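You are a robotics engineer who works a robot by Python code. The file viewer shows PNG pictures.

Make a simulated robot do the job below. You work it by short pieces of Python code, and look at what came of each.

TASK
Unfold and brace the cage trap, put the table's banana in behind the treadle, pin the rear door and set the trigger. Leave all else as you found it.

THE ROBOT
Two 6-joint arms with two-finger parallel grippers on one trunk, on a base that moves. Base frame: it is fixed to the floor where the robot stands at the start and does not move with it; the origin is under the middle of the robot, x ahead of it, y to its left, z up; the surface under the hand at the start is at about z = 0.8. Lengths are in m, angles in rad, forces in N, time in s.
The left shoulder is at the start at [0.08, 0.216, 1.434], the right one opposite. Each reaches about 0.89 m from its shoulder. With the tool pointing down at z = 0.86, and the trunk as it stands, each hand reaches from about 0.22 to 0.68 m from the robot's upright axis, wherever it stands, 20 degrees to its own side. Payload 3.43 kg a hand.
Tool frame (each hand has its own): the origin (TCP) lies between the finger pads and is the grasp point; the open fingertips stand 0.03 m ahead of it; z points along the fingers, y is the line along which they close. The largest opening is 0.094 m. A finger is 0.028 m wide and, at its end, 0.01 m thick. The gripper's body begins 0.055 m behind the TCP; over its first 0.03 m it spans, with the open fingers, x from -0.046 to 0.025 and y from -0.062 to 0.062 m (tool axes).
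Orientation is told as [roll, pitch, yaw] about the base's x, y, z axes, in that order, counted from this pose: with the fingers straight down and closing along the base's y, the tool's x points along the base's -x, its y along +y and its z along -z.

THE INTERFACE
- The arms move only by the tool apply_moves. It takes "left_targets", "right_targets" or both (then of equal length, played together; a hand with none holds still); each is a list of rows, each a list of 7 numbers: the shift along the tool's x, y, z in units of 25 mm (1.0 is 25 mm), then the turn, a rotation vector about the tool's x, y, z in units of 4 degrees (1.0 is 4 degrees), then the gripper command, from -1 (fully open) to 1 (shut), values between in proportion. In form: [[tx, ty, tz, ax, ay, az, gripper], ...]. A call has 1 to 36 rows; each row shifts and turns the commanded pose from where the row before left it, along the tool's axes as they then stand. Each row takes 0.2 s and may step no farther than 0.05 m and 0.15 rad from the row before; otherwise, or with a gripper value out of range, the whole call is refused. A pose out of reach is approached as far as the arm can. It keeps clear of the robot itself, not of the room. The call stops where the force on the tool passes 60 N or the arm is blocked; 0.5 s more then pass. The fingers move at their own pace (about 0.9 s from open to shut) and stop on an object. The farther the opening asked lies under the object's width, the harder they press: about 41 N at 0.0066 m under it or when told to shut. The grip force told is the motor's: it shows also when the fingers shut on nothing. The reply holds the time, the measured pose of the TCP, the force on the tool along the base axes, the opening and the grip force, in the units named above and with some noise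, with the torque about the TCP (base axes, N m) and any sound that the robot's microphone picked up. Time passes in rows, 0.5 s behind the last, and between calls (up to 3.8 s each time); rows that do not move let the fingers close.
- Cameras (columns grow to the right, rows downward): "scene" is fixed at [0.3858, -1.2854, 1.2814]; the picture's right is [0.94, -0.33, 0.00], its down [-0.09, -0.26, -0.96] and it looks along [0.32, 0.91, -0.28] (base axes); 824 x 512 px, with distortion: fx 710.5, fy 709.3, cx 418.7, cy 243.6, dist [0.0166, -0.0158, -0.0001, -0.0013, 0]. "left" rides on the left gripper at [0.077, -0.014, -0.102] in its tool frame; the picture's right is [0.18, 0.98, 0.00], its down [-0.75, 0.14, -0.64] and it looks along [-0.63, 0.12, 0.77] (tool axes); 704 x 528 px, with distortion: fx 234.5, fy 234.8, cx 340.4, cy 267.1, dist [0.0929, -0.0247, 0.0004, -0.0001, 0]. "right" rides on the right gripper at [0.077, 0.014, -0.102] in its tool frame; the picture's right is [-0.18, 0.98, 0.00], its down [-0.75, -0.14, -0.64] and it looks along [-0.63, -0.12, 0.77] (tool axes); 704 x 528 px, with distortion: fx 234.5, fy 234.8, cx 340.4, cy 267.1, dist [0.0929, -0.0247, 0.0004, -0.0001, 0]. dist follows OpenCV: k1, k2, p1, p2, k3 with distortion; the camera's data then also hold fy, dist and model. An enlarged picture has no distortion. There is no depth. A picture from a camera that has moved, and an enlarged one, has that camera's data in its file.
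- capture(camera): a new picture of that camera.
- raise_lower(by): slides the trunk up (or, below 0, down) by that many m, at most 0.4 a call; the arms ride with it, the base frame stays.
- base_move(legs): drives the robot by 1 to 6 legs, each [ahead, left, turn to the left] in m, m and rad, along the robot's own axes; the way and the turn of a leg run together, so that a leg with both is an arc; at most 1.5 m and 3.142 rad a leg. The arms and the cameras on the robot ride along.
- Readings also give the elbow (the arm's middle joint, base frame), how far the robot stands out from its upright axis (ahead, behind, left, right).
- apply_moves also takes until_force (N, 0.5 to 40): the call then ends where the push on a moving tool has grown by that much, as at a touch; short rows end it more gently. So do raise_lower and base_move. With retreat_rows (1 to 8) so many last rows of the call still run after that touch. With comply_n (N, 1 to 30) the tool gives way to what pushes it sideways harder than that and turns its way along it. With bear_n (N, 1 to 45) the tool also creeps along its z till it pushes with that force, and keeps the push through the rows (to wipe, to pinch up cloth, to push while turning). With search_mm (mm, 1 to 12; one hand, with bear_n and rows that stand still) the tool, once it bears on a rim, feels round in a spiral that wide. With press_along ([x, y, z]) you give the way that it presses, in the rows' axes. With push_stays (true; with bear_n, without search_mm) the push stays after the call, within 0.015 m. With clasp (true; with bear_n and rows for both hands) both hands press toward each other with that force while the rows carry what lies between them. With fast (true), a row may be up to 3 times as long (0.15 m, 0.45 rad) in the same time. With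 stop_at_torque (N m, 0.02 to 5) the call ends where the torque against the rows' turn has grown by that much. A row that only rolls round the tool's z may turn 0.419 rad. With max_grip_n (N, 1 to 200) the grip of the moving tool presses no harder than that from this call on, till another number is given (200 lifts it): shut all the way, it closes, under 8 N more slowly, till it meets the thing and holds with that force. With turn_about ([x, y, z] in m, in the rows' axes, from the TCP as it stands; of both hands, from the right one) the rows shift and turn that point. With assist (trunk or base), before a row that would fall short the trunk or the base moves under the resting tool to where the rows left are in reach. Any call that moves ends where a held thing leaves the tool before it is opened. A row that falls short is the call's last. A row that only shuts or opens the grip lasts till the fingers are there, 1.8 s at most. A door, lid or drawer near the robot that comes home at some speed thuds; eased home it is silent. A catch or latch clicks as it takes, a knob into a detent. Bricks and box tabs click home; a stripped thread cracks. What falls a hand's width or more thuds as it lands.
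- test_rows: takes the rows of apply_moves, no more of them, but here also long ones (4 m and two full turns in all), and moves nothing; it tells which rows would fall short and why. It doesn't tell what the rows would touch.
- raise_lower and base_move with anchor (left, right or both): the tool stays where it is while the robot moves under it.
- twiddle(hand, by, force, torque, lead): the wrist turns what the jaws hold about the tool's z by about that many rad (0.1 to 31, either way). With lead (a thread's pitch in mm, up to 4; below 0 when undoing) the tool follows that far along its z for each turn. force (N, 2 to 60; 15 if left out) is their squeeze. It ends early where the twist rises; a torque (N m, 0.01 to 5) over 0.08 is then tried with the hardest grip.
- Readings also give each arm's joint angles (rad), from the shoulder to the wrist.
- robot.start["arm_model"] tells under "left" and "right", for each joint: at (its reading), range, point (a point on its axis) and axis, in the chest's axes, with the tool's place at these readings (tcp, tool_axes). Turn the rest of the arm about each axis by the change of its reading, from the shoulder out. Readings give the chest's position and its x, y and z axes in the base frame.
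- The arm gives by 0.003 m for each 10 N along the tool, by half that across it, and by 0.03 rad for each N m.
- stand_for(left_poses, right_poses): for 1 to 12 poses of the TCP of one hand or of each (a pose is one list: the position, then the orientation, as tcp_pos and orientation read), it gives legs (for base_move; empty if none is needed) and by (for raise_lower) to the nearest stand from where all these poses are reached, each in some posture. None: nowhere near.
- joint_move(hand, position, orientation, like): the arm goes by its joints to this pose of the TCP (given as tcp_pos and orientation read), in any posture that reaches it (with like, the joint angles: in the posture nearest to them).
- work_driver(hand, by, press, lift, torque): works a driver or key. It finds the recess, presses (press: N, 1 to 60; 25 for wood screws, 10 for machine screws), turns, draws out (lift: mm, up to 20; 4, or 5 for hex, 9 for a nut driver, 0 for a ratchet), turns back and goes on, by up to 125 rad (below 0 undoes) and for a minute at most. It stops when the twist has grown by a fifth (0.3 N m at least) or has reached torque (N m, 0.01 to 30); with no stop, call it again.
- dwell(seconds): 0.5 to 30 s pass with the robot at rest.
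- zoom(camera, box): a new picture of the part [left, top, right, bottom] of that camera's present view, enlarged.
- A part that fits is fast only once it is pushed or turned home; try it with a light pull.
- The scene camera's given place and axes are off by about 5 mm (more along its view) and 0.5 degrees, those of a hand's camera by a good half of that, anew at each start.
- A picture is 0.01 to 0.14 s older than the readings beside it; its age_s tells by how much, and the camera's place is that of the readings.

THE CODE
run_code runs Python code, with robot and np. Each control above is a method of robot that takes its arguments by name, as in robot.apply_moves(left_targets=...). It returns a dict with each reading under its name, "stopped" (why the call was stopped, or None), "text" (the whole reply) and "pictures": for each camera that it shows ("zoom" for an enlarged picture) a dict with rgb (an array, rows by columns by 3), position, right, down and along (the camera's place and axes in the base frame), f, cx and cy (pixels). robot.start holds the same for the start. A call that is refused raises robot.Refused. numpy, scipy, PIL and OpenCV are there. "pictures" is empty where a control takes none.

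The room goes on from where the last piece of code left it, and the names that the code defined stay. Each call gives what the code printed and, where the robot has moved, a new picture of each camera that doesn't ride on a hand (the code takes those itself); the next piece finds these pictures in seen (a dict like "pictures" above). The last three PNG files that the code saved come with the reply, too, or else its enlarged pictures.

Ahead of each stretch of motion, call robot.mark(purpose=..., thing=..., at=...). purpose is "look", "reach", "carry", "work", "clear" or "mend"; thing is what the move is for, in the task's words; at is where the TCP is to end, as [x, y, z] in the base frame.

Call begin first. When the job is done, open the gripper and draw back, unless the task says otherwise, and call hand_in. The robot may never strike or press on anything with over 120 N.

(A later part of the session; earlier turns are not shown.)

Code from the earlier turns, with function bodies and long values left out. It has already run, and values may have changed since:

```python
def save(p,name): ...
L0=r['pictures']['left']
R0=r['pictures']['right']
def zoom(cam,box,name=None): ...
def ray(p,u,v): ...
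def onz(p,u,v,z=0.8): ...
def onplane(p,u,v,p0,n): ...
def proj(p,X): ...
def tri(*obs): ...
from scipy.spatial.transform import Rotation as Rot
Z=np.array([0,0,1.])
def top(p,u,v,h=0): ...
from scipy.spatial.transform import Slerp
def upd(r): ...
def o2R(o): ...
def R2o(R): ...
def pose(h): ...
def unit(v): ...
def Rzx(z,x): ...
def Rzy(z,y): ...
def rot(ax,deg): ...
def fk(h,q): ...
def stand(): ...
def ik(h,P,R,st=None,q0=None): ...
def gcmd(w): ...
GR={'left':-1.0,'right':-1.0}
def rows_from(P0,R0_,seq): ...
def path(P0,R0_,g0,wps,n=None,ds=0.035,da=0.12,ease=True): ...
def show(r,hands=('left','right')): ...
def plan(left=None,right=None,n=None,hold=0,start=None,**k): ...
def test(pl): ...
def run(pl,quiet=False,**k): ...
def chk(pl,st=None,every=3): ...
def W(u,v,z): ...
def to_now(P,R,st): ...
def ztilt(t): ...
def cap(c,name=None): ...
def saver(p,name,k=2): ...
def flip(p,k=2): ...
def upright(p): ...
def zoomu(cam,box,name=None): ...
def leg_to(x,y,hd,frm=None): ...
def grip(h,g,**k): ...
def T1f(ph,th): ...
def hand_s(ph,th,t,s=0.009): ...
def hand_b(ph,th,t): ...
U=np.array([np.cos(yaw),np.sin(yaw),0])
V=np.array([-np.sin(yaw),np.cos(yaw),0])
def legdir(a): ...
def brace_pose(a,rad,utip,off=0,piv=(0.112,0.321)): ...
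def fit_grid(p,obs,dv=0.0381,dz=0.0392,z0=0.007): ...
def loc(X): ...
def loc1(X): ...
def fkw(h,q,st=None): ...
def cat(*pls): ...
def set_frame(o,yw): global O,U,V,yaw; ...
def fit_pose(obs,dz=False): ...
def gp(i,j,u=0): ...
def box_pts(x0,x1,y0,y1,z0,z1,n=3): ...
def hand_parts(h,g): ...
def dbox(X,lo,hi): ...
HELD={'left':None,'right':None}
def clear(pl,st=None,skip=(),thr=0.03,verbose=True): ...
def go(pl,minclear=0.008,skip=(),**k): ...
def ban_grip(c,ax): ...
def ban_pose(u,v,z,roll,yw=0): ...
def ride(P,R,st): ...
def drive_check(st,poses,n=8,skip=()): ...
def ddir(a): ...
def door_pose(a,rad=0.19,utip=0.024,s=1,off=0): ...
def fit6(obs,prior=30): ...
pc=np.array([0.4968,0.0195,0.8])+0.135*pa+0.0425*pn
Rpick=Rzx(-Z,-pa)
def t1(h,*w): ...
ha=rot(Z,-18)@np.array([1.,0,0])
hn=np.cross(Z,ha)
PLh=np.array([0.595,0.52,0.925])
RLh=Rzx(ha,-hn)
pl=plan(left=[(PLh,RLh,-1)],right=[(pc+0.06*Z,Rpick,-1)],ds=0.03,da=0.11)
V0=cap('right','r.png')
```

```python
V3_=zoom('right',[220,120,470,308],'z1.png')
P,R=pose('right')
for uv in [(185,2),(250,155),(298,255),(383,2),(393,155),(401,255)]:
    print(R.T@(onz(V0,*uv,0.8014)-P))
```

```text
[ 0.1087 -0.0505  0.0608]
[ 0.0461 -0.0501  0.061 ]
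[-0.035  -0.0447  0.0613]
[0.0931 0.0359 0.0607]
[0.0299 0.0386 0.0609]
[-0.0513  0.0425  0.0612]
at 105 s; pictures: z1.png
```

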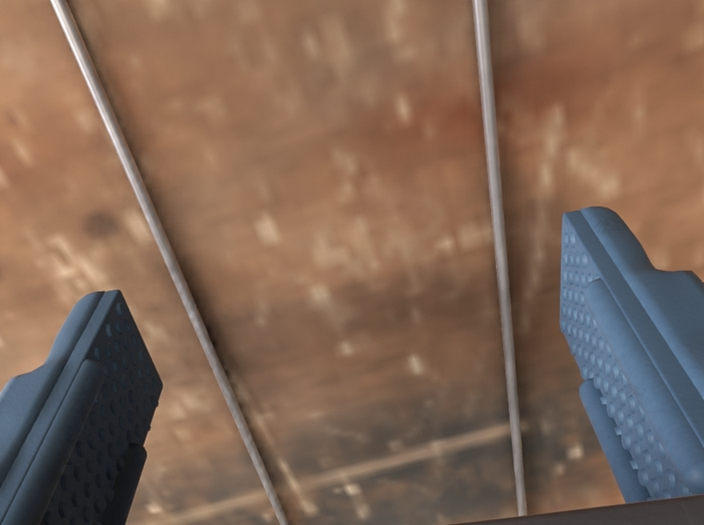

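```python
fc=[R.T@(onplane(V3_,*uv,P+0.03*R[:,2],R[:,2])-P) for uv in [(120,291),(163,386),(563,213),(560,325)]]
print(np.array(fc))
la=[R.T@(onz(V3_,*uv,0.8014)-P) for uv in [(59,2),(163,240),(281,520)]]; lb=[R.T@(onz(V3_,*uv,0.8014)-P) for uv in [(480,2),(499,240),(521,510)]]
print(np.array(la),np.array(lb))
# rail edge (along tool y) as a second direction
print([R.T@(onplane(V0,*uv,P+0.025*R[:,0],R[:,0])-P) for uv in [(188,356),(250,348),(408,330),(484,325)]])
print('pin from start views',[onz(R0,*uv,0.8014) for uv in [(640,108),(536,275)]],[onz(L0,*uv,0.8014) for uv in [(83,30),(143,270),(190,70),(201,230)]])
```

```text
[[ 0.013  -0.048   0.03  ]
 [-0.0142 -0.048   0.03  ]
 [ 0.0134  0.0482  0.03  ]
 [-0.0141  0.0482  0.03  ]]
[[ 0.0647 -0.0483  0.0609]
 [ 0.0097 -0.0458  0.0612]
 [-0.104  -0.0423  0.0616]] [[ 0.0485  0.0381  0.0608]
 [-0.0064  0.0401  0.061 ]
 [-0.1145  0.0443  0.0615]]
[array([ 0.025 , -0.0391, -0.0647]), array([ 0.025 , -0.0213, -0.0648]), array([ 0.025 ,  0.0214, -0.0647]), array([ 0.025 ,  0.0389, -0.0652])]
pin from start views [array([0.503 , 0.013 , 0.8014]), array([ 0.7075, -0.0089,  0.8014])] [array([0.5187, 0.0136, 0.8014]), array([ 0.803 , -0.0291,  0.8014]), array([0.5281, 0.0968, 0.8014]), array([0.7078, 0.0714, 0.8014])]
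at 105 s; pictures: none, as the robot has not moved
```

```python
pa=rot(Z,-8.35)@np.array([1.,0,0]); pn=np.cross(Z,pa); Rpick=Rzx(-Z,-pa)
pc=P+R@np.array([0,-0.0028,0.061]); pc[2]=0.8
sk=[('fingers','table')]
r=go(plan(right=[(pc+0.042*Z,Rpick),(pc+0.0265*Z,Rpick)],n=9,ease=False),skip=sk,until_force=2.5)
V4_=zoom('right',[220,120,470,308],'z1.png'); V5_=zoom('scene',[270,250,370,312],'z2.png')
```

```text
right ikerr 0.0000 qend [ 0.16  0.24  0.    1.59  0.   -1.83 -0.01] {} rows 9
t 107.4 stopped: stopped in row 9 (right hand): the force on the tool changed by as much as was asked; the commanded pose now lies on the row's line, as far along as the tool got
  right [0.6369, 0.0342, 0.8295] [-0.001, 0.003, -0.145] F [1.1, -0.7, 1.3] T [-0.03, -0.02, 0.03] open 0.0938 0.2 q [0.155, 0.248, 0.0, 1.592, 0.0, -1.843, -0.012]
  > right joints allow a turn about the tool's z of: [2.967, -2.967]
  > stopped in row 9 (right hand): the force on the tool changed by as much as was asked; the commanded pose now lies on the row's line, as far along as the tool got
at 107 s; pictures: scene, z1.png, z2.png
```

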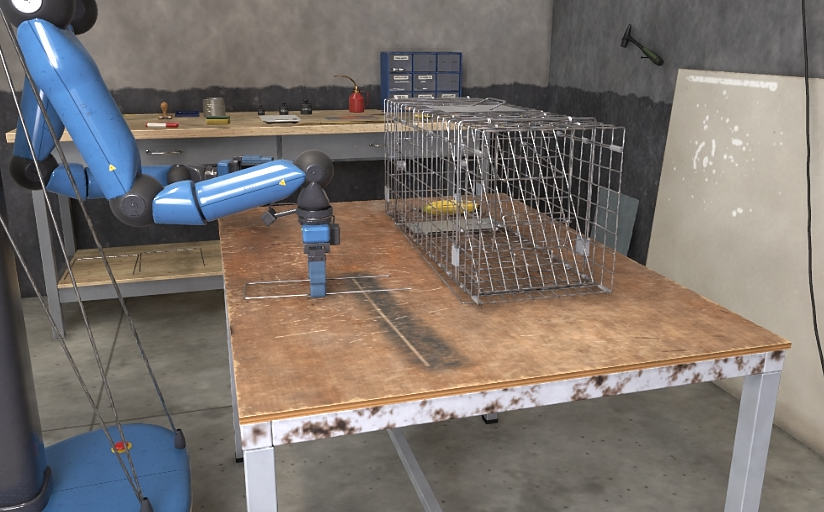

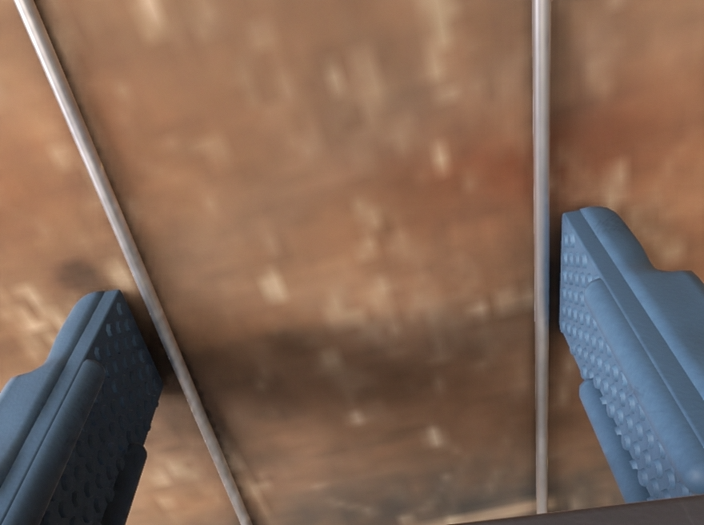

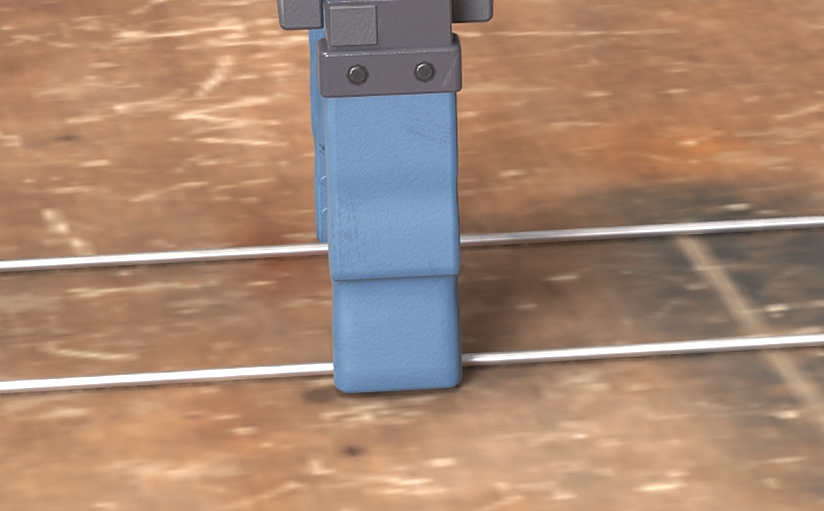

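```python
r=grip('right',1.0,max_grip_n=14)
V4_=zoom('right',[220,120,470,308],'z1.png')
if r['right_opening']>0.08:
    PRh=PLh+0.143*ha-0.0287*hn
    robot.mark(purpose='carry',thing='pin of the rear door',at=[float(x) for x in PRh])
    P,R=pose('right')
    r=go(plan(right=[(P+0.03*Z+0.004*pn,R)],n=4),skip=sk)
V5_=zoom('scene',[230,230,430,354],'z2.png'); V6_=zoom('right',[220,120,470,308],'z3.png')
```

```text
t 108.7 stopped: None
  right [0.6356, 0.0362, 0.8296] [-0.001, 0.003, -0.147] F [0.5, -0.7, 1.7] T [0.01, -0.02, -0.02] open 0.087 11.9 q [0.154, 0.246, 0.0, 1.593, 0.0, -1.843, -0.01]
  > left_mean force: [0.12, 0.12, -0.03]
  > right_mean force: [-0.25, -0.24, 0.79]
  > right joints allow a turn about the tool's z of: [2.967, -2.967]
right ikerr 0.0000 qend [ 0.15  0.26  0.    1.67 -0.   -1.93 -0.  ] {} rows 4
t 109.8 stopped: None
  right [0.638, 0.0396, 0.8611] [-0.001, 0.003, -0.147] F [-0.7, -0.3, 0.2] T [-0.01, -0.02, -0.02] open 0.087 12.1 q [0.145, 0.265, 0.0, 1.665, 0.0, -1.932, -0.002]
  > right joints allow a turn about the tool's z of: [2.967, -2.967]
at 110 s; pictures: scene, z1.png, z2.png, z3.png
```

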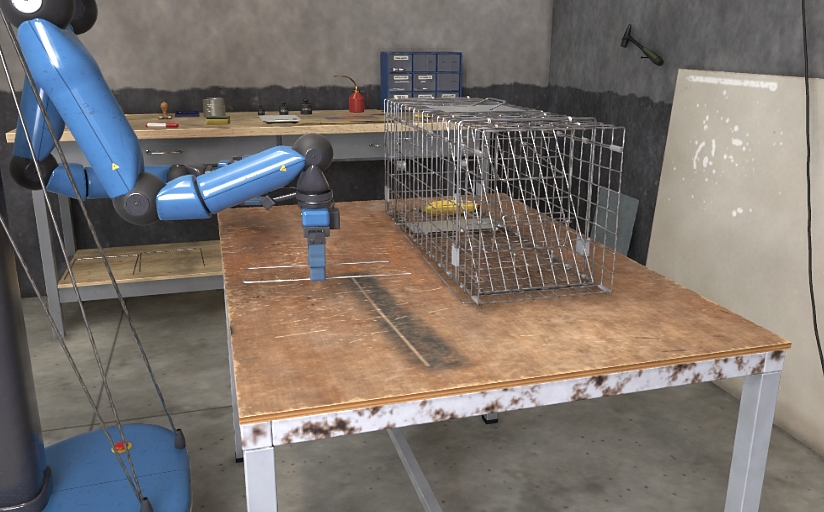

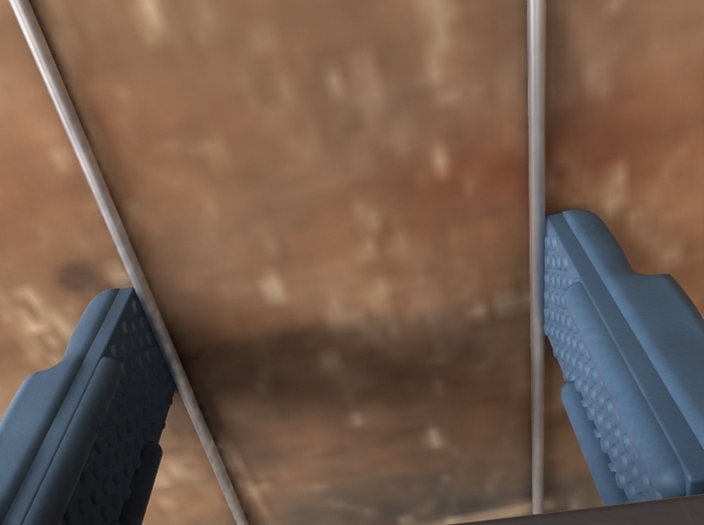

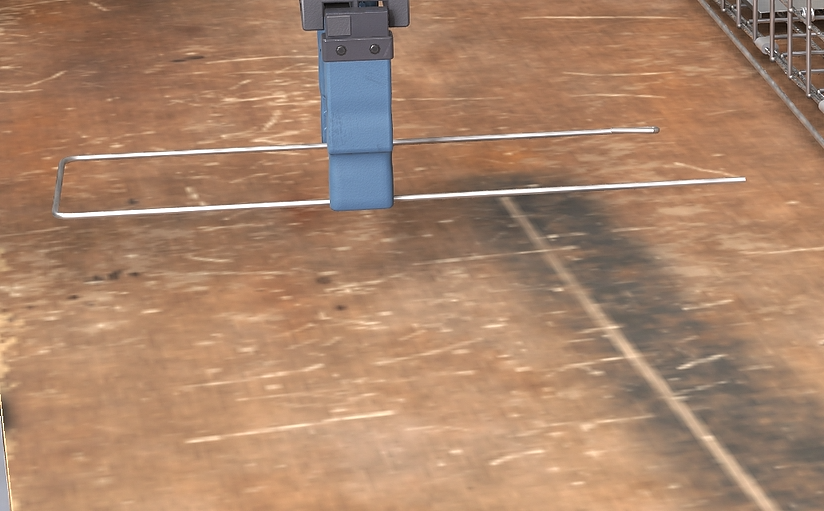

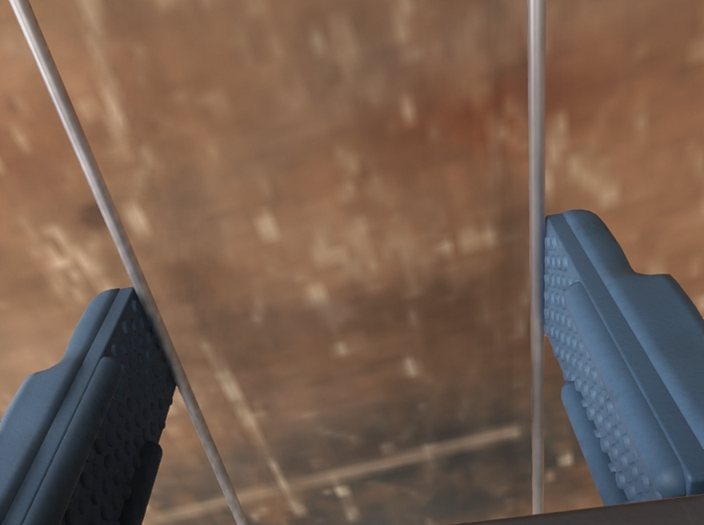

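```python
P,R=pose('right')
xs_=[(R.T@(onplane(V5_,*uv,P+yy*R[:,1],R[:,1])-P))[0] for uv,yy in [((56,213),-0.0425),((746,179),-0.0425),((362,203),-0.0535)]]
print(xs_); bow=xs_[0]-xs_[2]; print('bow at',bow,'tip at',xs_[1]-xs_[2])
HELD['right']=np.array([[x,y,0.0286] for x in np.linspace(bow,bow-0.322,12) for y in (-0.0425,0.0425)])
RRh=Rzx(hn,-ha); PRh=PLh+(0.009+bow)*ha-0.0286*hn
PLm,RLm=pose('left'); PRh=PRh+(PLm-PLh)
mid=(np.array([0.67,0.22,0.915]),Slerp([0,1],Rot.from_matrix([R,RRh]))(0.62).as_matrix())
pl=plan(right=[mid,(PRh-0.11*hn,RRh),(PRh-0.03*hn,RRh)],ds=0.028,da=0.1); print(RRh[:,1])
r=go(pl,minclear=0.015)
X1=zoomu('left',[200,100,500,325],'z1.png'); X2=zoom('scene',[190,120,390,244],'z2.png'); X3=upright(cap('right')); save(X3,'r.png')
```

```text
[np.float64(0.13755064174267), np.float64(-0.1837417300054701), np.float64(-0.0008875972443127453)]
bow at 0.13843823898698276 tip at -0.18285413276115733
[0. 0. 1.]
right ikerr 0.0000 qend [-0.26  0.35  0.    1.11  1.64 -1.01 -0.14] {'held/near': (0.022, 22)} rows 23
t 115.0 stopped: None
  right [0.7187, 0.4186, 0.9278] [1.57, 0.002, -0.31] F [-0.6, 0.0, -0.1] T [-0.02, 0.0, -0.04] open 0.087 11.8 q [-0.26, 0.342, 0.0, 1.117, 1.641, -1.009, -0.129]
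  > right joints allow a turn about the tool's z of: [3.142, -2.793]
at 115 s; pictures: scene, z1.png, z2.png, r.png
```

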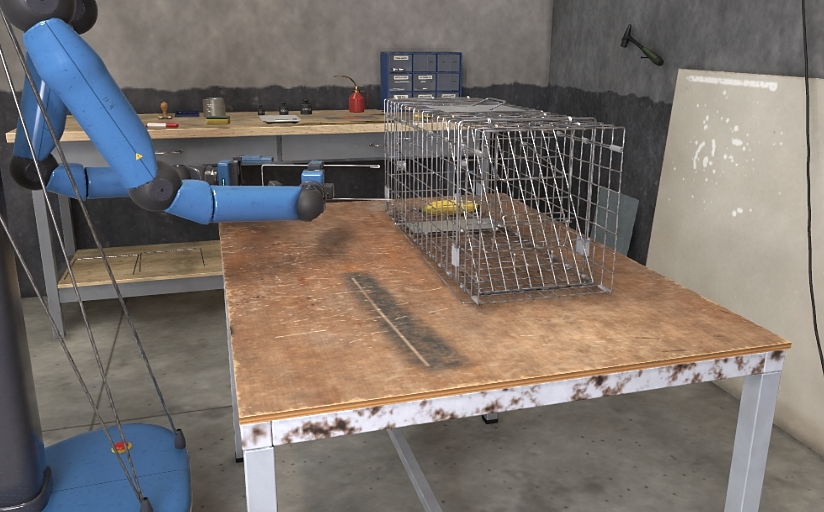

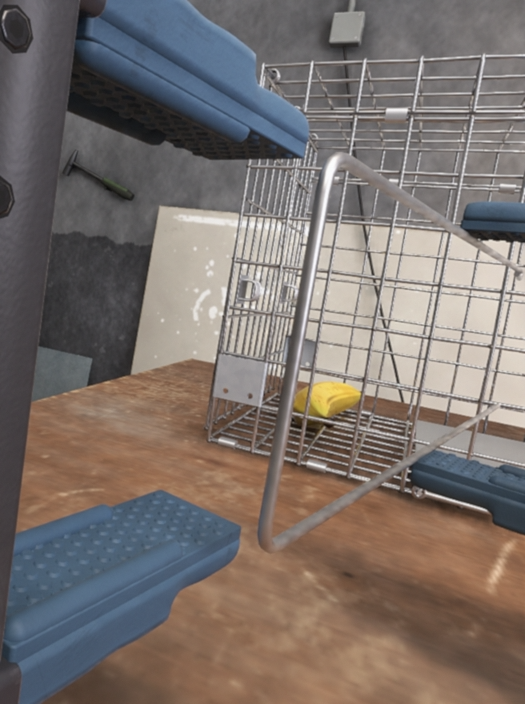

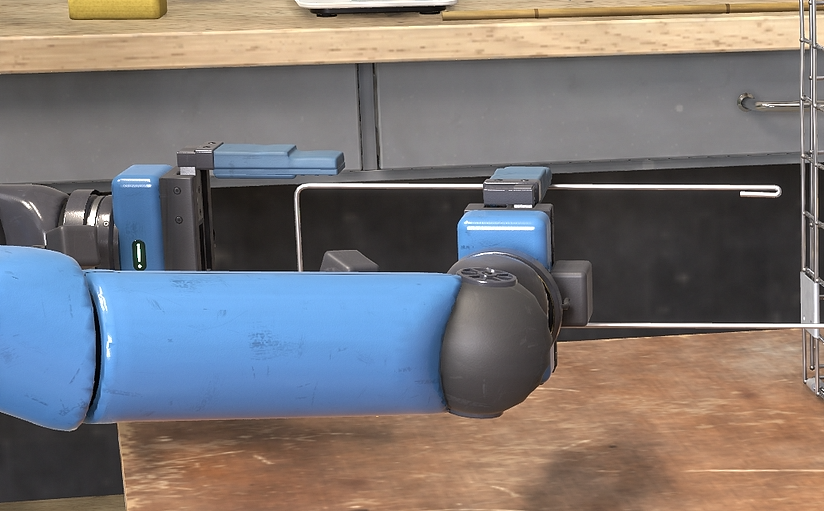

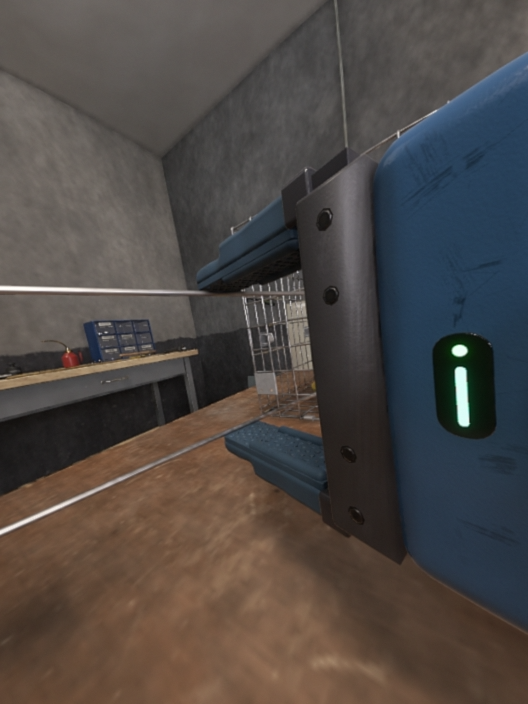

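```python
P,R=pose('left')
def tl(X): return R.T@(X-P)
print(np.array([tl(onplane(X1,*uv,P+0.03*R[:,2],R[:,2])) for uv in [(305,157),(211,159),(241,526),(160,490)]]))
PR_,RR_=pose('right'); print('expected bow',tl(PR_+RR_@np.array([bow,0.0425,0.0286])),tl(PR_+RR_@np.array([bow,-0.0425,0.0286])))
print(np.array([tl(onplane(X1,*uv,P+0.03*R[:,0],R[:,0])) for uv in [(360,171),(440,220),(300,530),(400,468),(322,200),(269,500)]]))
print('scene: finger tip inner',tl(onplane(X2,343,175,P+0.014*R[:,0],R[:,0])),'leg',tl(onplane(X2,330,186,P+0.03*R[:,0],R[:,0])),'bow',tl(onplane(X2,297,220,P+0.03*R[:,0],R[:,0])))
```

```text
[[ 0.0138 -0.0463  0.03  ]
 [-0.0136 -0.0461  0.03  ]
 [ 0.0139  0.0491  0.03  ]
 [-0.0134  0.0496  0.03  ]]
expected bow [ 0.0308 -0.0439  0.0069] [0.0308 0.0411 0.007 ]
[[ 0.03   -0.0418  0.0243]
 [ 0.03   -0.0425  0.0992]
 [ 0.03    0.0428  0.0286]
 [ 0.03    0.0436  0.1138]
 [ 0.03   -0.0325  0.0073]
 [ 0.03    0.0302  0.0077]]
scene: finger tip inner [ 0.014  -0.0515  0.0367] leg [ 0.03   -0.0475  0.0314] bow [ 0.03   -0.0269  0.0105]
at 115 s; pictures: none, as the robot has not moved
```

```python
tgt=PR_+R@np.array([-0.0308,0.0012,0.0015])
r=go(plan(right=[(PR_+R@np.array([-0.012,0.0012,0.0015]),RRh),(tgt,RRh)],n=5),minclear=0.012)
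X1=zoomu('left',[200,100,500,325],'z1.png')
PR_,RR_=pose('right'); print('bow',tl(PR_+RR_@np.array([bow,0.0425,0.0286])),tl(PR_+RR_@np.array([bow,-0.0425,0.0286])))
r=grip('left',1.0,max_grip_n=200); show(r,('right',))
X4=zoomu('left',[200,100,500,325],'z2.png'); X2=zoom('scene',[190,120,390,244],'z3.png')
```

```text
right ikerr 0.0000 qend [-0.31  0.41  0.    1.02  1.68 -0.96 -0.18] {'held/near': (0.015, 4)} rows 5
t 116.2 stopped: None
  right [0.7312, 0.4476, 0.9267] [1.57, 0.003, -0.311] F [1.1, 0.3, -0.4] T [0.03, 0.0, 0.03] open 0.087 11.6 q [-0.309, 0.414, 0.0, 1.002, 1.679, -0.962, -0.185]
  > right joints allow a turn about the tool's z of: [3.142, -2.793]
bow [-0.0008 -0.043   0.01  ] [-0.0008  0.042   0.01  ]
t 117.4 stopped: None
  left [0.5981, 0.5187, 0.9269] [-1.567, -0.002, 1.26] F [1.1, 0.9, -0.3] T [0.12, 0.01, 0.02] open 0.0865 40.9 q [0.229, -0.414, 0.0, 1.925, 1.67, -0.536, -0.117]
  > left_mean force: [-0.02, -0.09, 0.19]
  > right_mean force: [0.32, -0.05, -0.4]
  > left joints allow a turn about the tool's z of: [2.793, -3.142]
t 117.4 stopped: None
  right [0.7313, 0.4474, 0.9257] [1.572, 0.002, -0.311] F [-0.1, 0.7, 0.1] T [-0.13, 0.09, 0.0] open 0.087 11.5 q [-0.309, 0.417, 0.0, 0.993, 1.686, -0.963, -0.195]
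  > left_mean force: [-0.02, -0.09, 0.19]
  > right_mean force: [0.32, -0.05, -0.4]
  > left joints allow a turn about the tool's z of: [2.793, -3.142]
at 117 s; pictures: scene, z1.png, z2.png, z3.png
```

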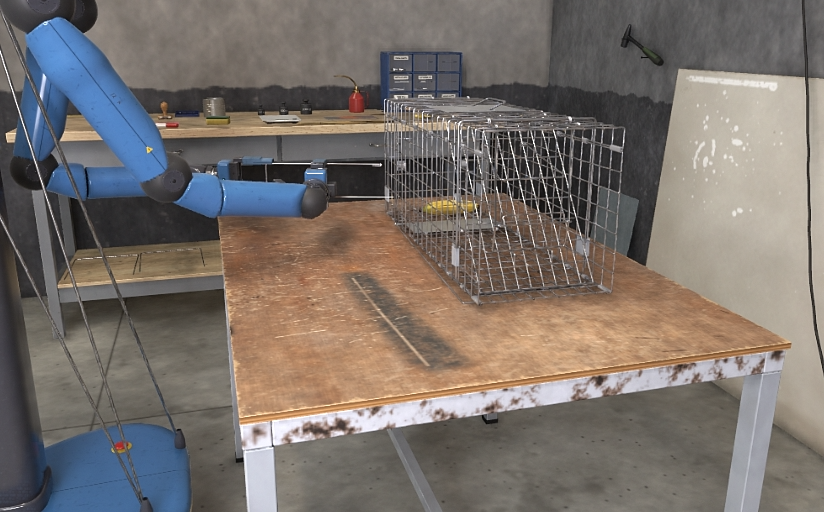

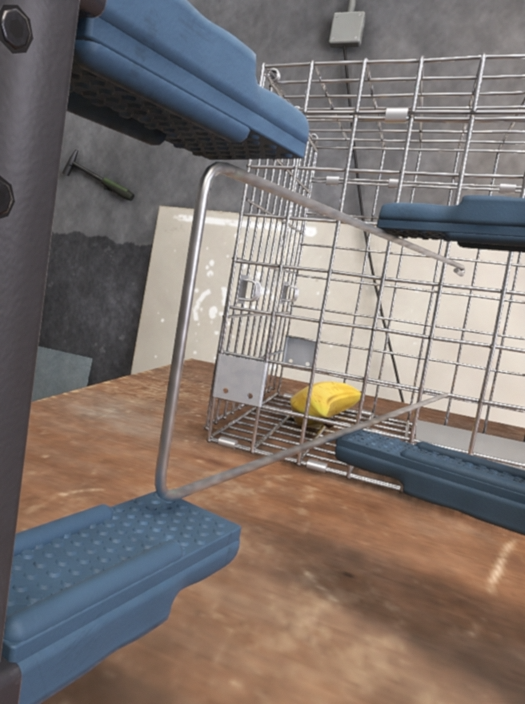

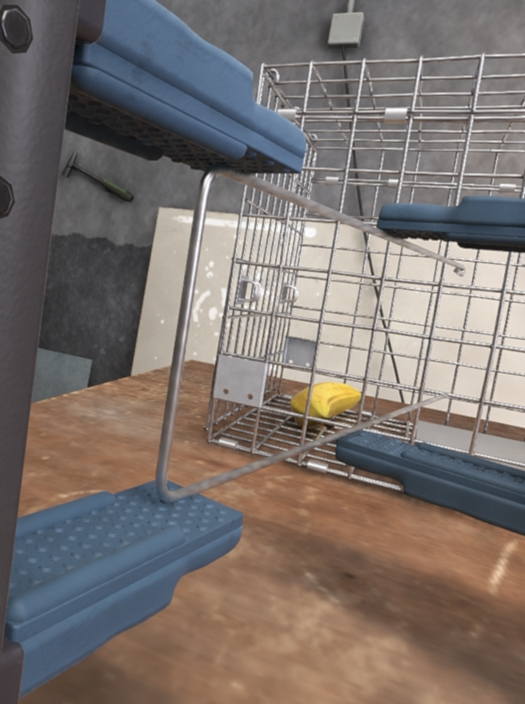

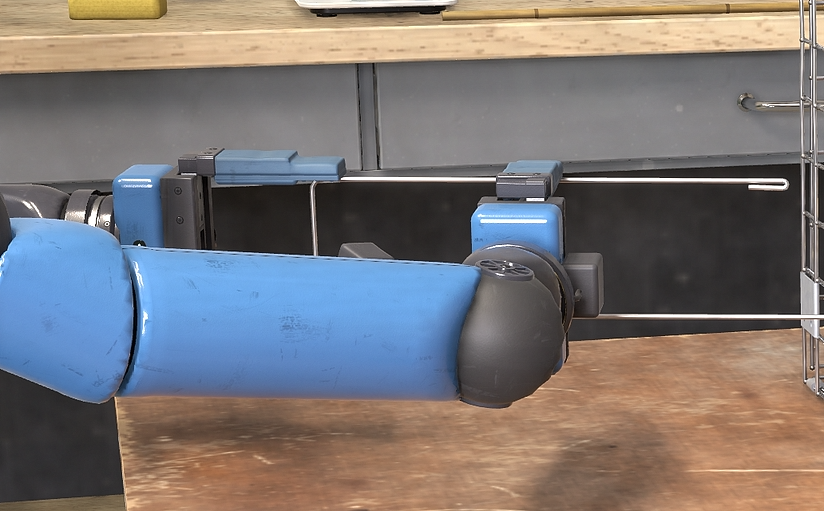

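```python
HELD['right']=None
HELD['left']=np.array([[-0.0008,y,z] for y,L_ in ((0.0425,0.332),(-0.0425,0.301)) for z in np.linspace(0.01,L_,12)])
robot.mark(purpose='clear',thing='pin of the rear door',at=[float(x) for x in PR_-0.09*hn])
seq=[(PR_,RR_,-1)]*3+[(PR_-d*hn+0.25*d*ha,RR_,-1) for d in (0.008,0.028,0.052,0.075,0.09)]
r=go({'right':(seq,rows_from(PR_,RR_,seq))},max_grip_n=200)
Rins=Rzx(U,-V)
robot.mark(purpose='carry',thing='pin of the rear door',at=[float(x) for x in W(-0.347,0.7505,0.0985)])
r=go(plan(left=[(W(-0.349,0.725,0.108),Slerp([0,1],Rot.from_matrix([R,Rins]))(0.7).as_matrix()),(W(-0.347,0.7505,0.0985),Rins)],n=7))
Y1=zoomu('left',[300,100,420,190],'z1.png'); Y2=zoom('scene',[350,145,470,220],'z2.png'); Y0=cap('right'); 
uv=proj(Y0,W(0,0.75,0.1))[0]; Y3=zoomu('right',[uv[0]-55,uv[1]-41,uv[0]+55,uv[1]+41],'z3.png')
```

```text
right ikerr 0.0000 qend [-0.12  0.32  0.    1.15  1.62 -1.14 -0.11] {} rows 8
t 119.9 stopped: None
  right [0.7241, 0.3546, 0.9267] [1.572, 0.002, -0.311] F [-0.3, -0.2, -0.3] T [-0.01, 0.02, -0.01] open 0.0938 0.0 q [-0.122, 0.319, 0.0, 1.147, 1.621, -1.143, -0.115]
  > right joints allow a turn about the tool's z of: [3.142, -2.793]
left ikerr 0.0000 qend [ 0.38 -0.4   0.    1.83  1.86 -0.46 -0.32] {'held/near': (0.011, 6), 'held/rear': (0.015, 6)} rows 7
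t 121.7 stopped: None
  left [0.5955, 0.5982, 0.8974] [-1.566, 0.003, 1.503] F [0.6, -1.4, 0.7] T [0.01, 0.03, -0.01] open 0.0865 41.7 q [0.391, -0.401, 0.0, 1.829, 1.848, -0.475, -0.309]
  > left joints allow a turn about the tool's z of: [2.618, -3.316]
at 122 s; pictures: scene, z1.png, z2.png, z3.png
```

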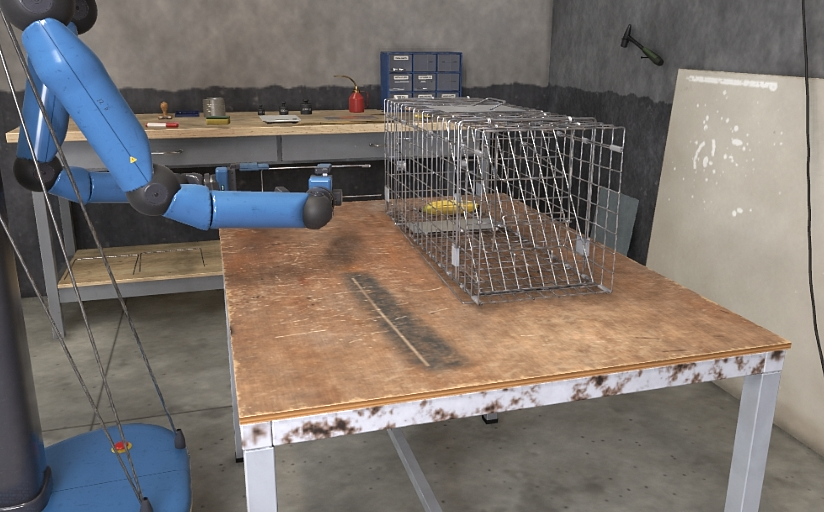

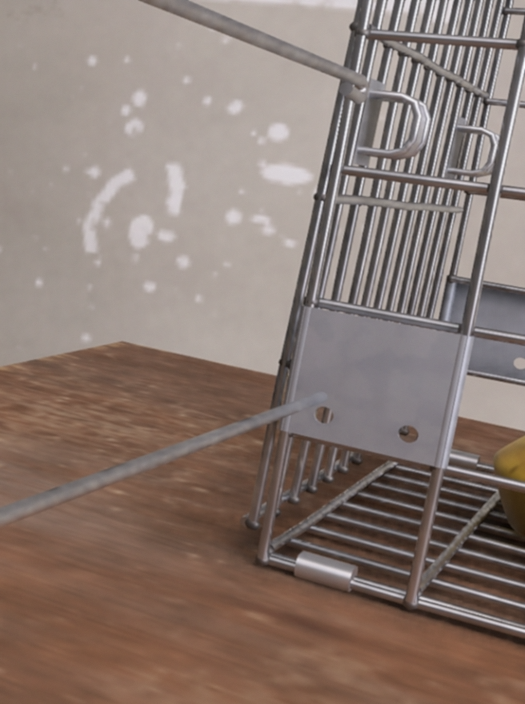

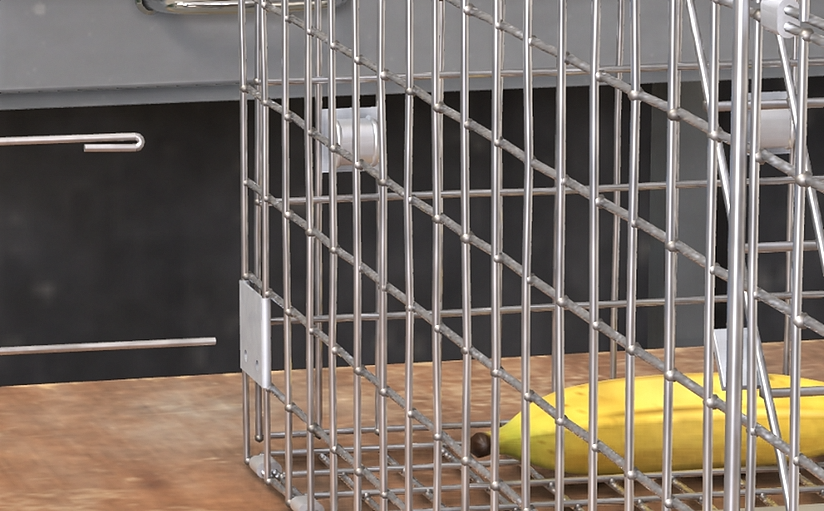

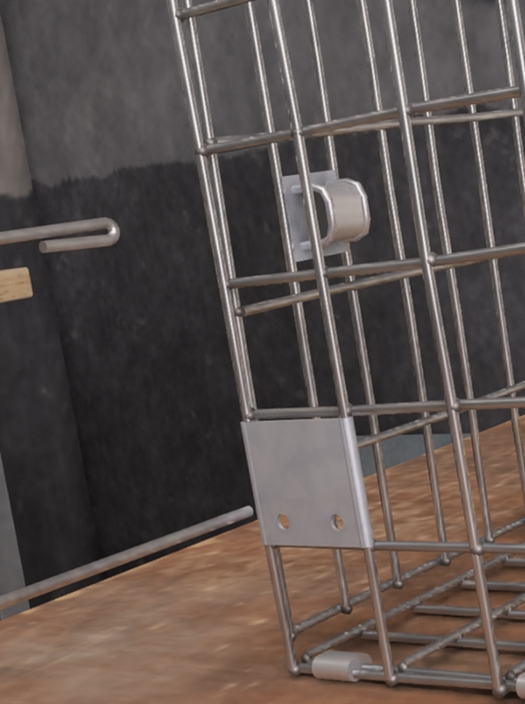

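```python
tipX,e1=tri((Y1,322,397),(Y2,215,341),(Y3,250,511)); holeX,e2=tri((Y1,323,414),(Y2,246,356),(Y3,284,521)); print(loc(tipX),loc(holeX),e1,e2,'diff',loc(holeX)-loc(tipX))
hk,e3=tri((Y1,366,90),(Y2,143,141),(Y3,118,232)); lp,e4=tri((Y1,391,123),(Y2,331,138),(Y3,312,214)); print('hook',loc(hk)-loc(tipX),'loop',loc(lp)-loc(holeX),e3,e4)
h2=tri((Y1,408,433),(Y2,256,362),(Y3,337,521))[0]; print('hole2',loc(h2)-loc(holeX))
# far inner hole in the left picture, against the near inner hole
uh=loc(holeX)[0]
a=loc(onplane(Y1,408,433,W(uh,0,0),U)); b=loc(onplane(Y1,519,363,W(uh+0.275,0,0),U)); print('near inner',a,'far inner',b,b-a)
a=loc(onplane(Y1,391,123,W(uh+0.04,0,0),U)); b=loc(onplane(Y1,475,148,W(uh+0.218,0,0),U)); print('loops',a,b,b-a)
P,R=pose('left'); print('tcp',loc(P),'tip (left cam)',loc(onplane(Y1,322,397,W(loc(tipX)[0],0,0),U)),'hole (left cam)',loc(onplane(Y1,323,414,W(uh,0,0),U)),'root',loc(P+R@np.array([-0.0008,0.0425,0.02])),'tip model',loc(P+R@np.array([-0.0008,0.0425,0.332])))
Y4=zoomu('left',[200,100,500,325],'z1.png'); Y5=zoom('scene',[240,140,500,240],'z2.png'); Y6=zoom('scene',[450,160,510,197],'z3.png')
```

```text
[-0.0126  0.7515  0.0547] [0.0007 0.7526 0.0478] [0.0024 0.0015 0.0013] [0.0022 0.0011 0.0013] diff [ 0.0133  0.0011 -0.0068]
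hook [-0.0284  0.0002  0.0837] loop [0.0383 0.0055 0.0867] [0.0024 0.0018 0.0015] [0.0029 0.0019 0.0013]
hole2 [-0.0007 -0.0215  0.0011]
near inner [0.0007 0.7304 0.0463] far inner [0.2757 0.7307 0.0463] [0.275  0.0003 0.0001]
loops [0.0407 0.7574 0.1319] [0.2187 0.7567 0.1329] [ 0.178  -0.0007  0.001 ]
tcp [-0.3482  0.7515  0.0974] tip (left cam) [-0.0126  0.7507  0.0524] hole (left cam) [0.0007 0.7518 0.0458] root [-0.3284  0.7522  0.0548] tip model [-0.0165  0.752   0.0533]
at 122 s; pictures: z1.png, z2.png, z3.png
```

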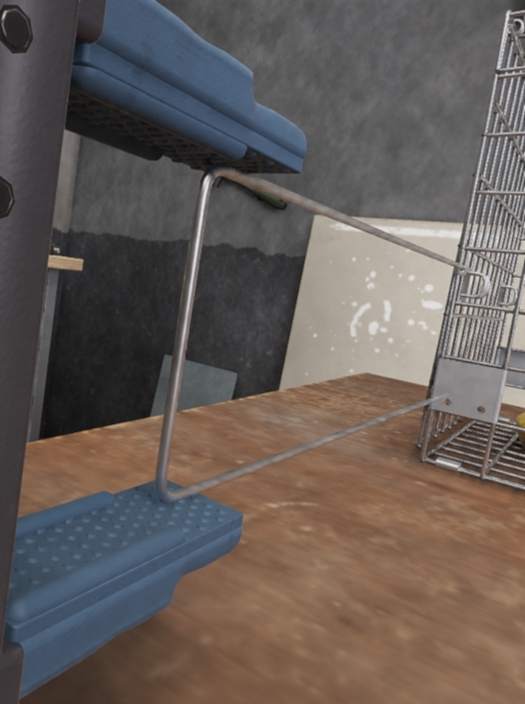

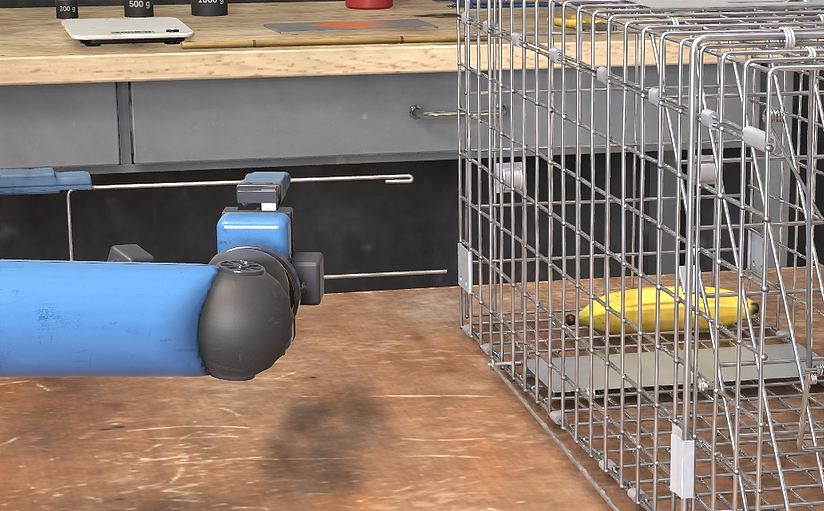

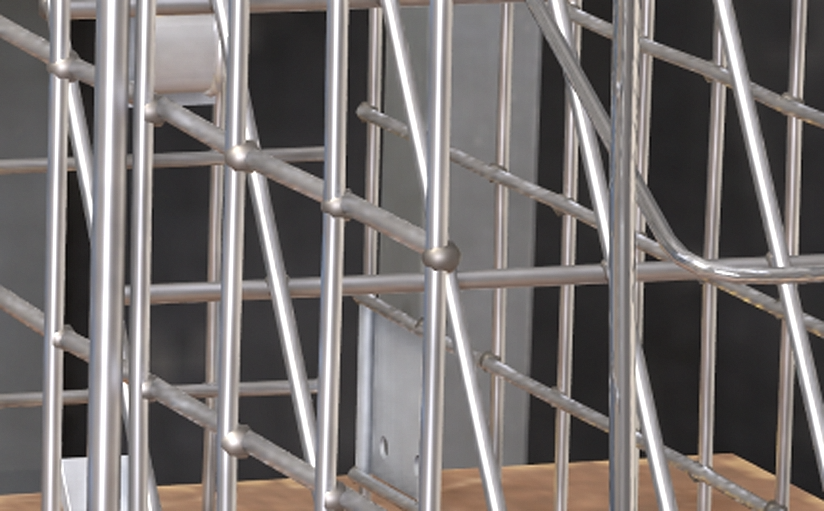

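```python
pl_=lambda p,u,v,vv=0.752:loc(onplane(p,u,v,W(0,vv,0),V))
a,b=pl_(Y5,95,187),pl_(Y5,400,176); c,d=pl_(Y2,246,356),pl_(Y6,384,447); print('leg slope',(b-a)[2]/(b-a)[0],'holes',d-c,(d-c)[2]/(d-c)[0])
TIP=np.array([0.0005,0.0425,0.334])
def nudge(h,d=(0,0,0),rv=(0,0,0),about=None,n=3,hold=0,g=None,tail=None,**k):
    P,R=pose(h); B=np.stack([U,V,Z],1); d=B@np.array(d,float); w=B@np.radians(np.array(rv,float)); c=P if about is None else np.array(about)
    seq=[]
    for t in list(np.arange(1,n+1)/n)+[1]*hold:
        M=Rot.from_rotvec(w*t).as_matrix(); seq.append((c+M@(P-c)+d*t,M@R,GR[h] if g is None else g))
    return run({h:(seq,rows_from(P,R,seq))},**k)
def tipw(): P,R=pose('left'); return P+R@TIP
t0=tipw()
robot.mark(purpose='work',thing='pin of the rear door',at=[float(x) for x in W(-0.036,0.754,0.091)])
r=nudge('left',(0.0093,0.0011,-0.0068),(-2.4,-0.15,0.3),about=t0,n=4,hold=1)
print('tip moved',loc(tipw())-loc(t0))
def zat(cam,X,half,name=None):
    p=cap(cam); uv=proj(p,X)[0]; asp=p['rgb'].shape[0]/p['rgb'].shape[1]
    return zoomu(cam,[round(uv[0]-half),round(uv[1]-half*asp),round(uv[0]+half),round(uv[1]+half*asp)],name)
Y1=zat('left',holeX,30,'z1.png'); Y2=zat('scene',holeX,35,'z2.png'); Y3=zat('right',holeX,30,'z3.png')
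```

```text
leg slope -0.011490298016214772 holes [ 0.2737  0.     -0.0022] -0.008001769342523238
t 122.9 stopped: None
  left [0.6068, 0.5989, 0.8902] [-1.573, 0.044, 1.511] F [0.9, -0.3, -0.4] T [-0.03, 0.03, -0.01] open 0.0865 40.9 q [0.363, -0.372, 0.0, 1.78, 1.93, -0.45, -0.349]
  > left joints allow a turn about the tool's z of: [2.618, -3.316]
tip moved [ 0.0115  0.0024 -0.0048]
at 123 s; pictures: scene, z1.png, z2.png, z3.png
```

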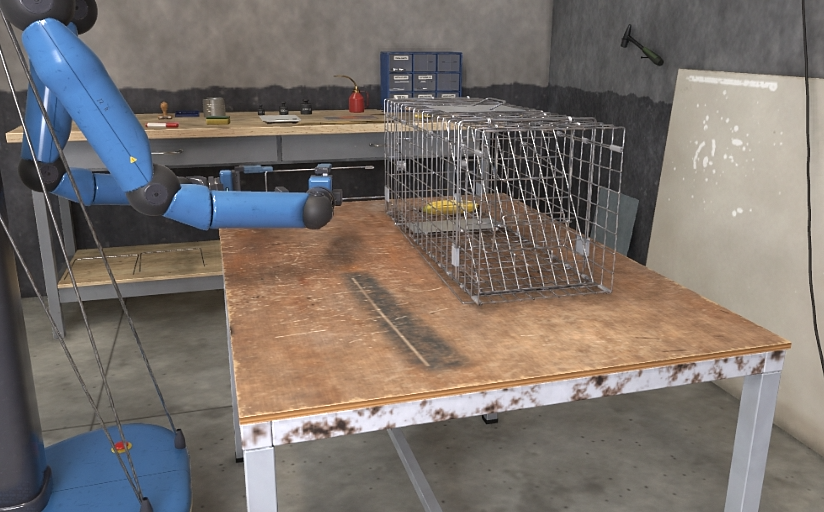

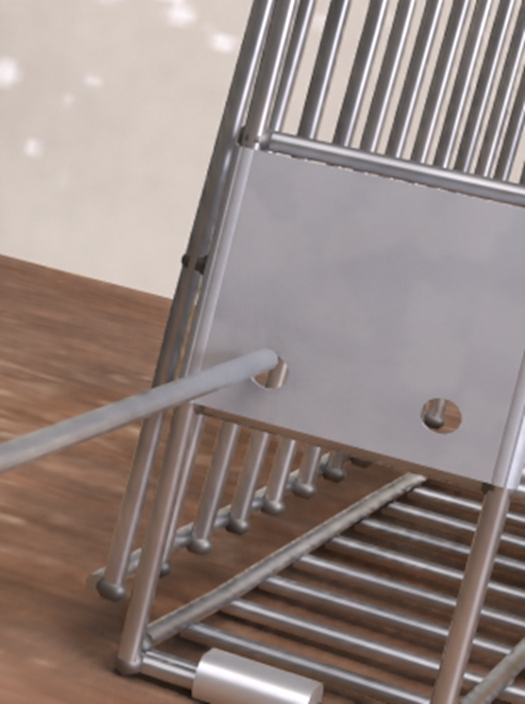

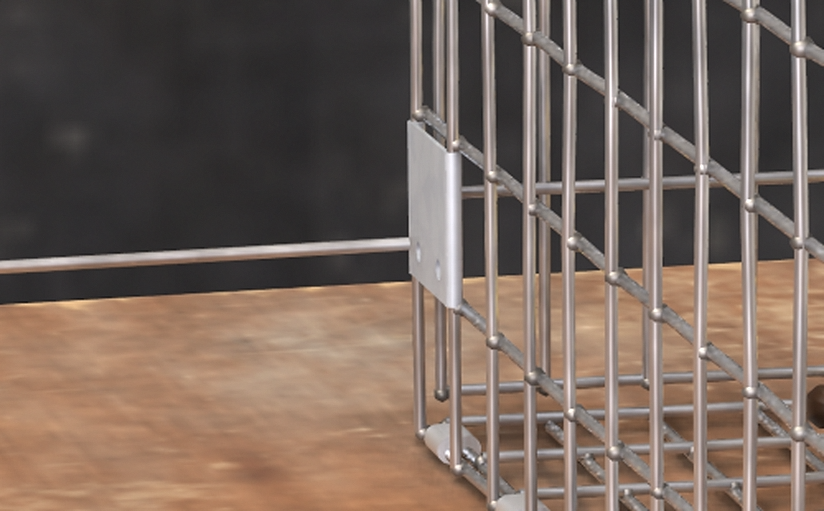

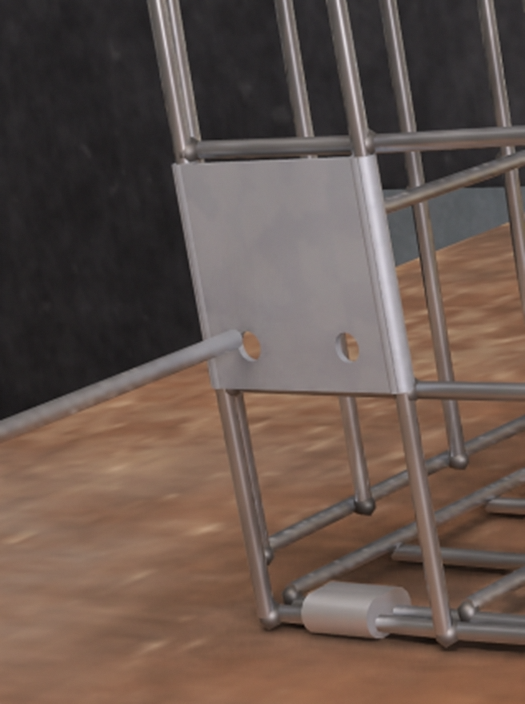

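```python
t_=tri((Y1,265,361),(Y2,409,244),(Y3,236,341))[0]; h_=tri((Y1,268,371),(Y2,418,251),(Y3,249,345))[0]; d=loc(h_)-loc(t_); print(d)
HOLE_K=tipw()+(h_-t_); print('hole in kinematic terms',loc(HOLE_K))
def steps(h,ds,g=None,**k):
    P,R=pose(h); B=np.stack([U,V,Z],1); seq=[]; X=P.copy()
    for d in ds: X=X+B@np.array(d,float); seq.append((X,R,GR[h] if g is None else g))
    return run({h:(seq,rows_from(P,R,seq))},**k)
r=steps('left',[(0,d[1],d[2]),(0,0,0),(0.001,0,0),(0.002,0,0),(0.003,0,0),(0.004,0,0),(0.005,0,0),(0.005,0,0),(0.004,0,0)],until_force=2.5)
print('tip',loc(tipw())-loc(HOLE_K))
Y1=zat('left',W(0,0.75,0.09),60,'z1.png'); Y2=zat('scene',W(0,0.75,0.09),50,'z2.png'); Y3=zat('right',W(0,0.75,0.09),50,'z3.png')
```

```text
[ 0.0022 -0.0004 -0.0015]
hole in kinematic terms [-0.0008  0.7528  0.047 ]
t 125.1 stopped: None
  left [0.6306, 0.597, 0.8879] [-1.573, 0.044, 1.511] F [0.3, 0.0, -0.9] T [-0.02, 0.06, 0.0] open 0.0865 41.2 q [0.321, -0.312, 0.0, 1.73, 1.95, -0.407, -0.363]
  > left joints allow a turn about the tool's z of: [2.618, -3.316]
tip [ 0.0217  0.0001 -0.0008]
at 125 s; pictures: scene, z1.png, z2.png, z3.png
```

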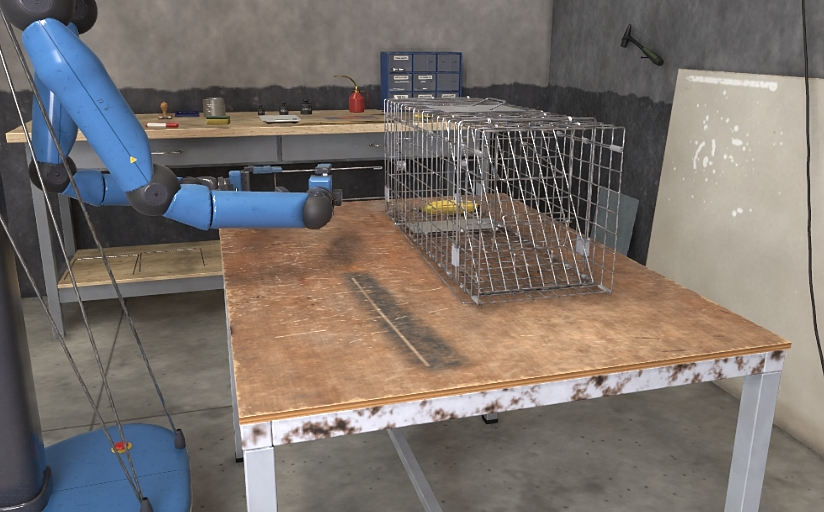

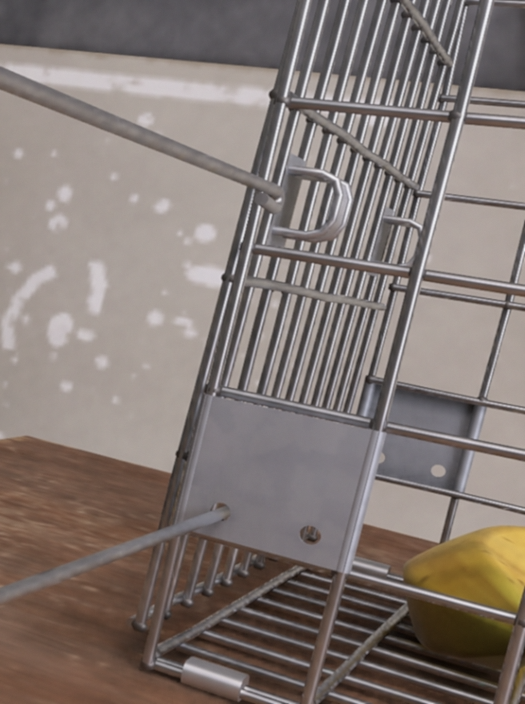

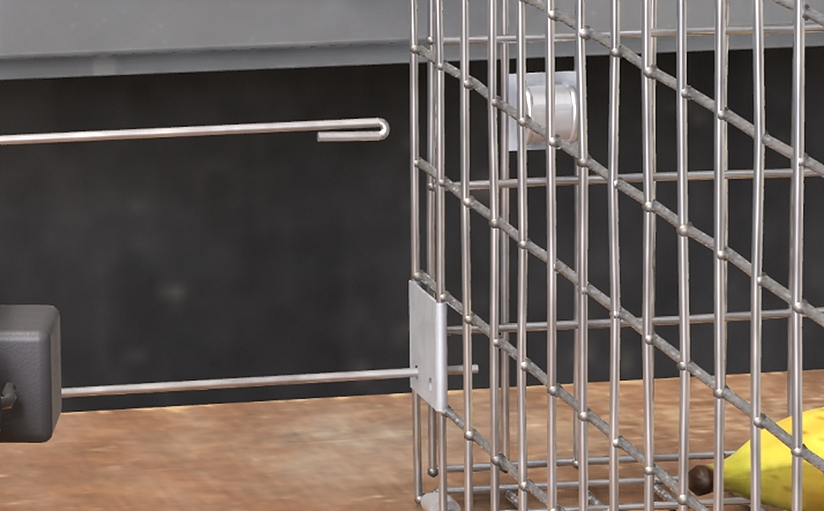

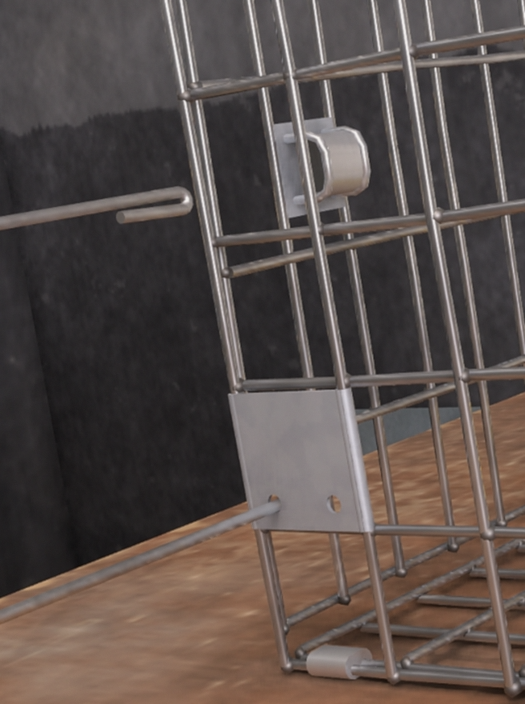

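```python
hk=tri((Y1,279,199),(Y2,389,128),(Y3,192,200))[0]; lp=tri((Y1,310,204),(Y2,522,111),(Y3,308,166))[0]; print('loop-hook',loc(lp)-loc(hk))
r=steps('left',[(0.005,0,0.0007)]+[(0.005,0,0)]*15,until_force=2.5)
print('tip',loc(tipw())-loc(HOLE_K))
Y1=zat('left',W(0.03,0.75,0.09),70,'z1.png'); Y2=zat('scene',W(0.13,0.75,0.09),65,'z2.png'); Y3=zat('right',W(0.03,0.75,0.09),50,'z3.png')
```

```text
loop-hook [0.0464 0.0014 0.0032]
t 128.8 stopped: None
  left [0.708, 0.5904, 0.8897] [-1.573, 0.044, 1.512] F [0.4, 0.2, -0.6] T [0.02, 0.04, 0.01] open 0.0865 41.1 q [0.223, -0.113, 0.0, 1.56, 1.99, -0.305, -0.391]
  > left joints allow a turn about the tool's z of: [2.618, -3.316]
tip [ 0.0994 -0.001   0.001 ]
at 129 s; pictures: scene, z1.png, z2.png, z3.png
```

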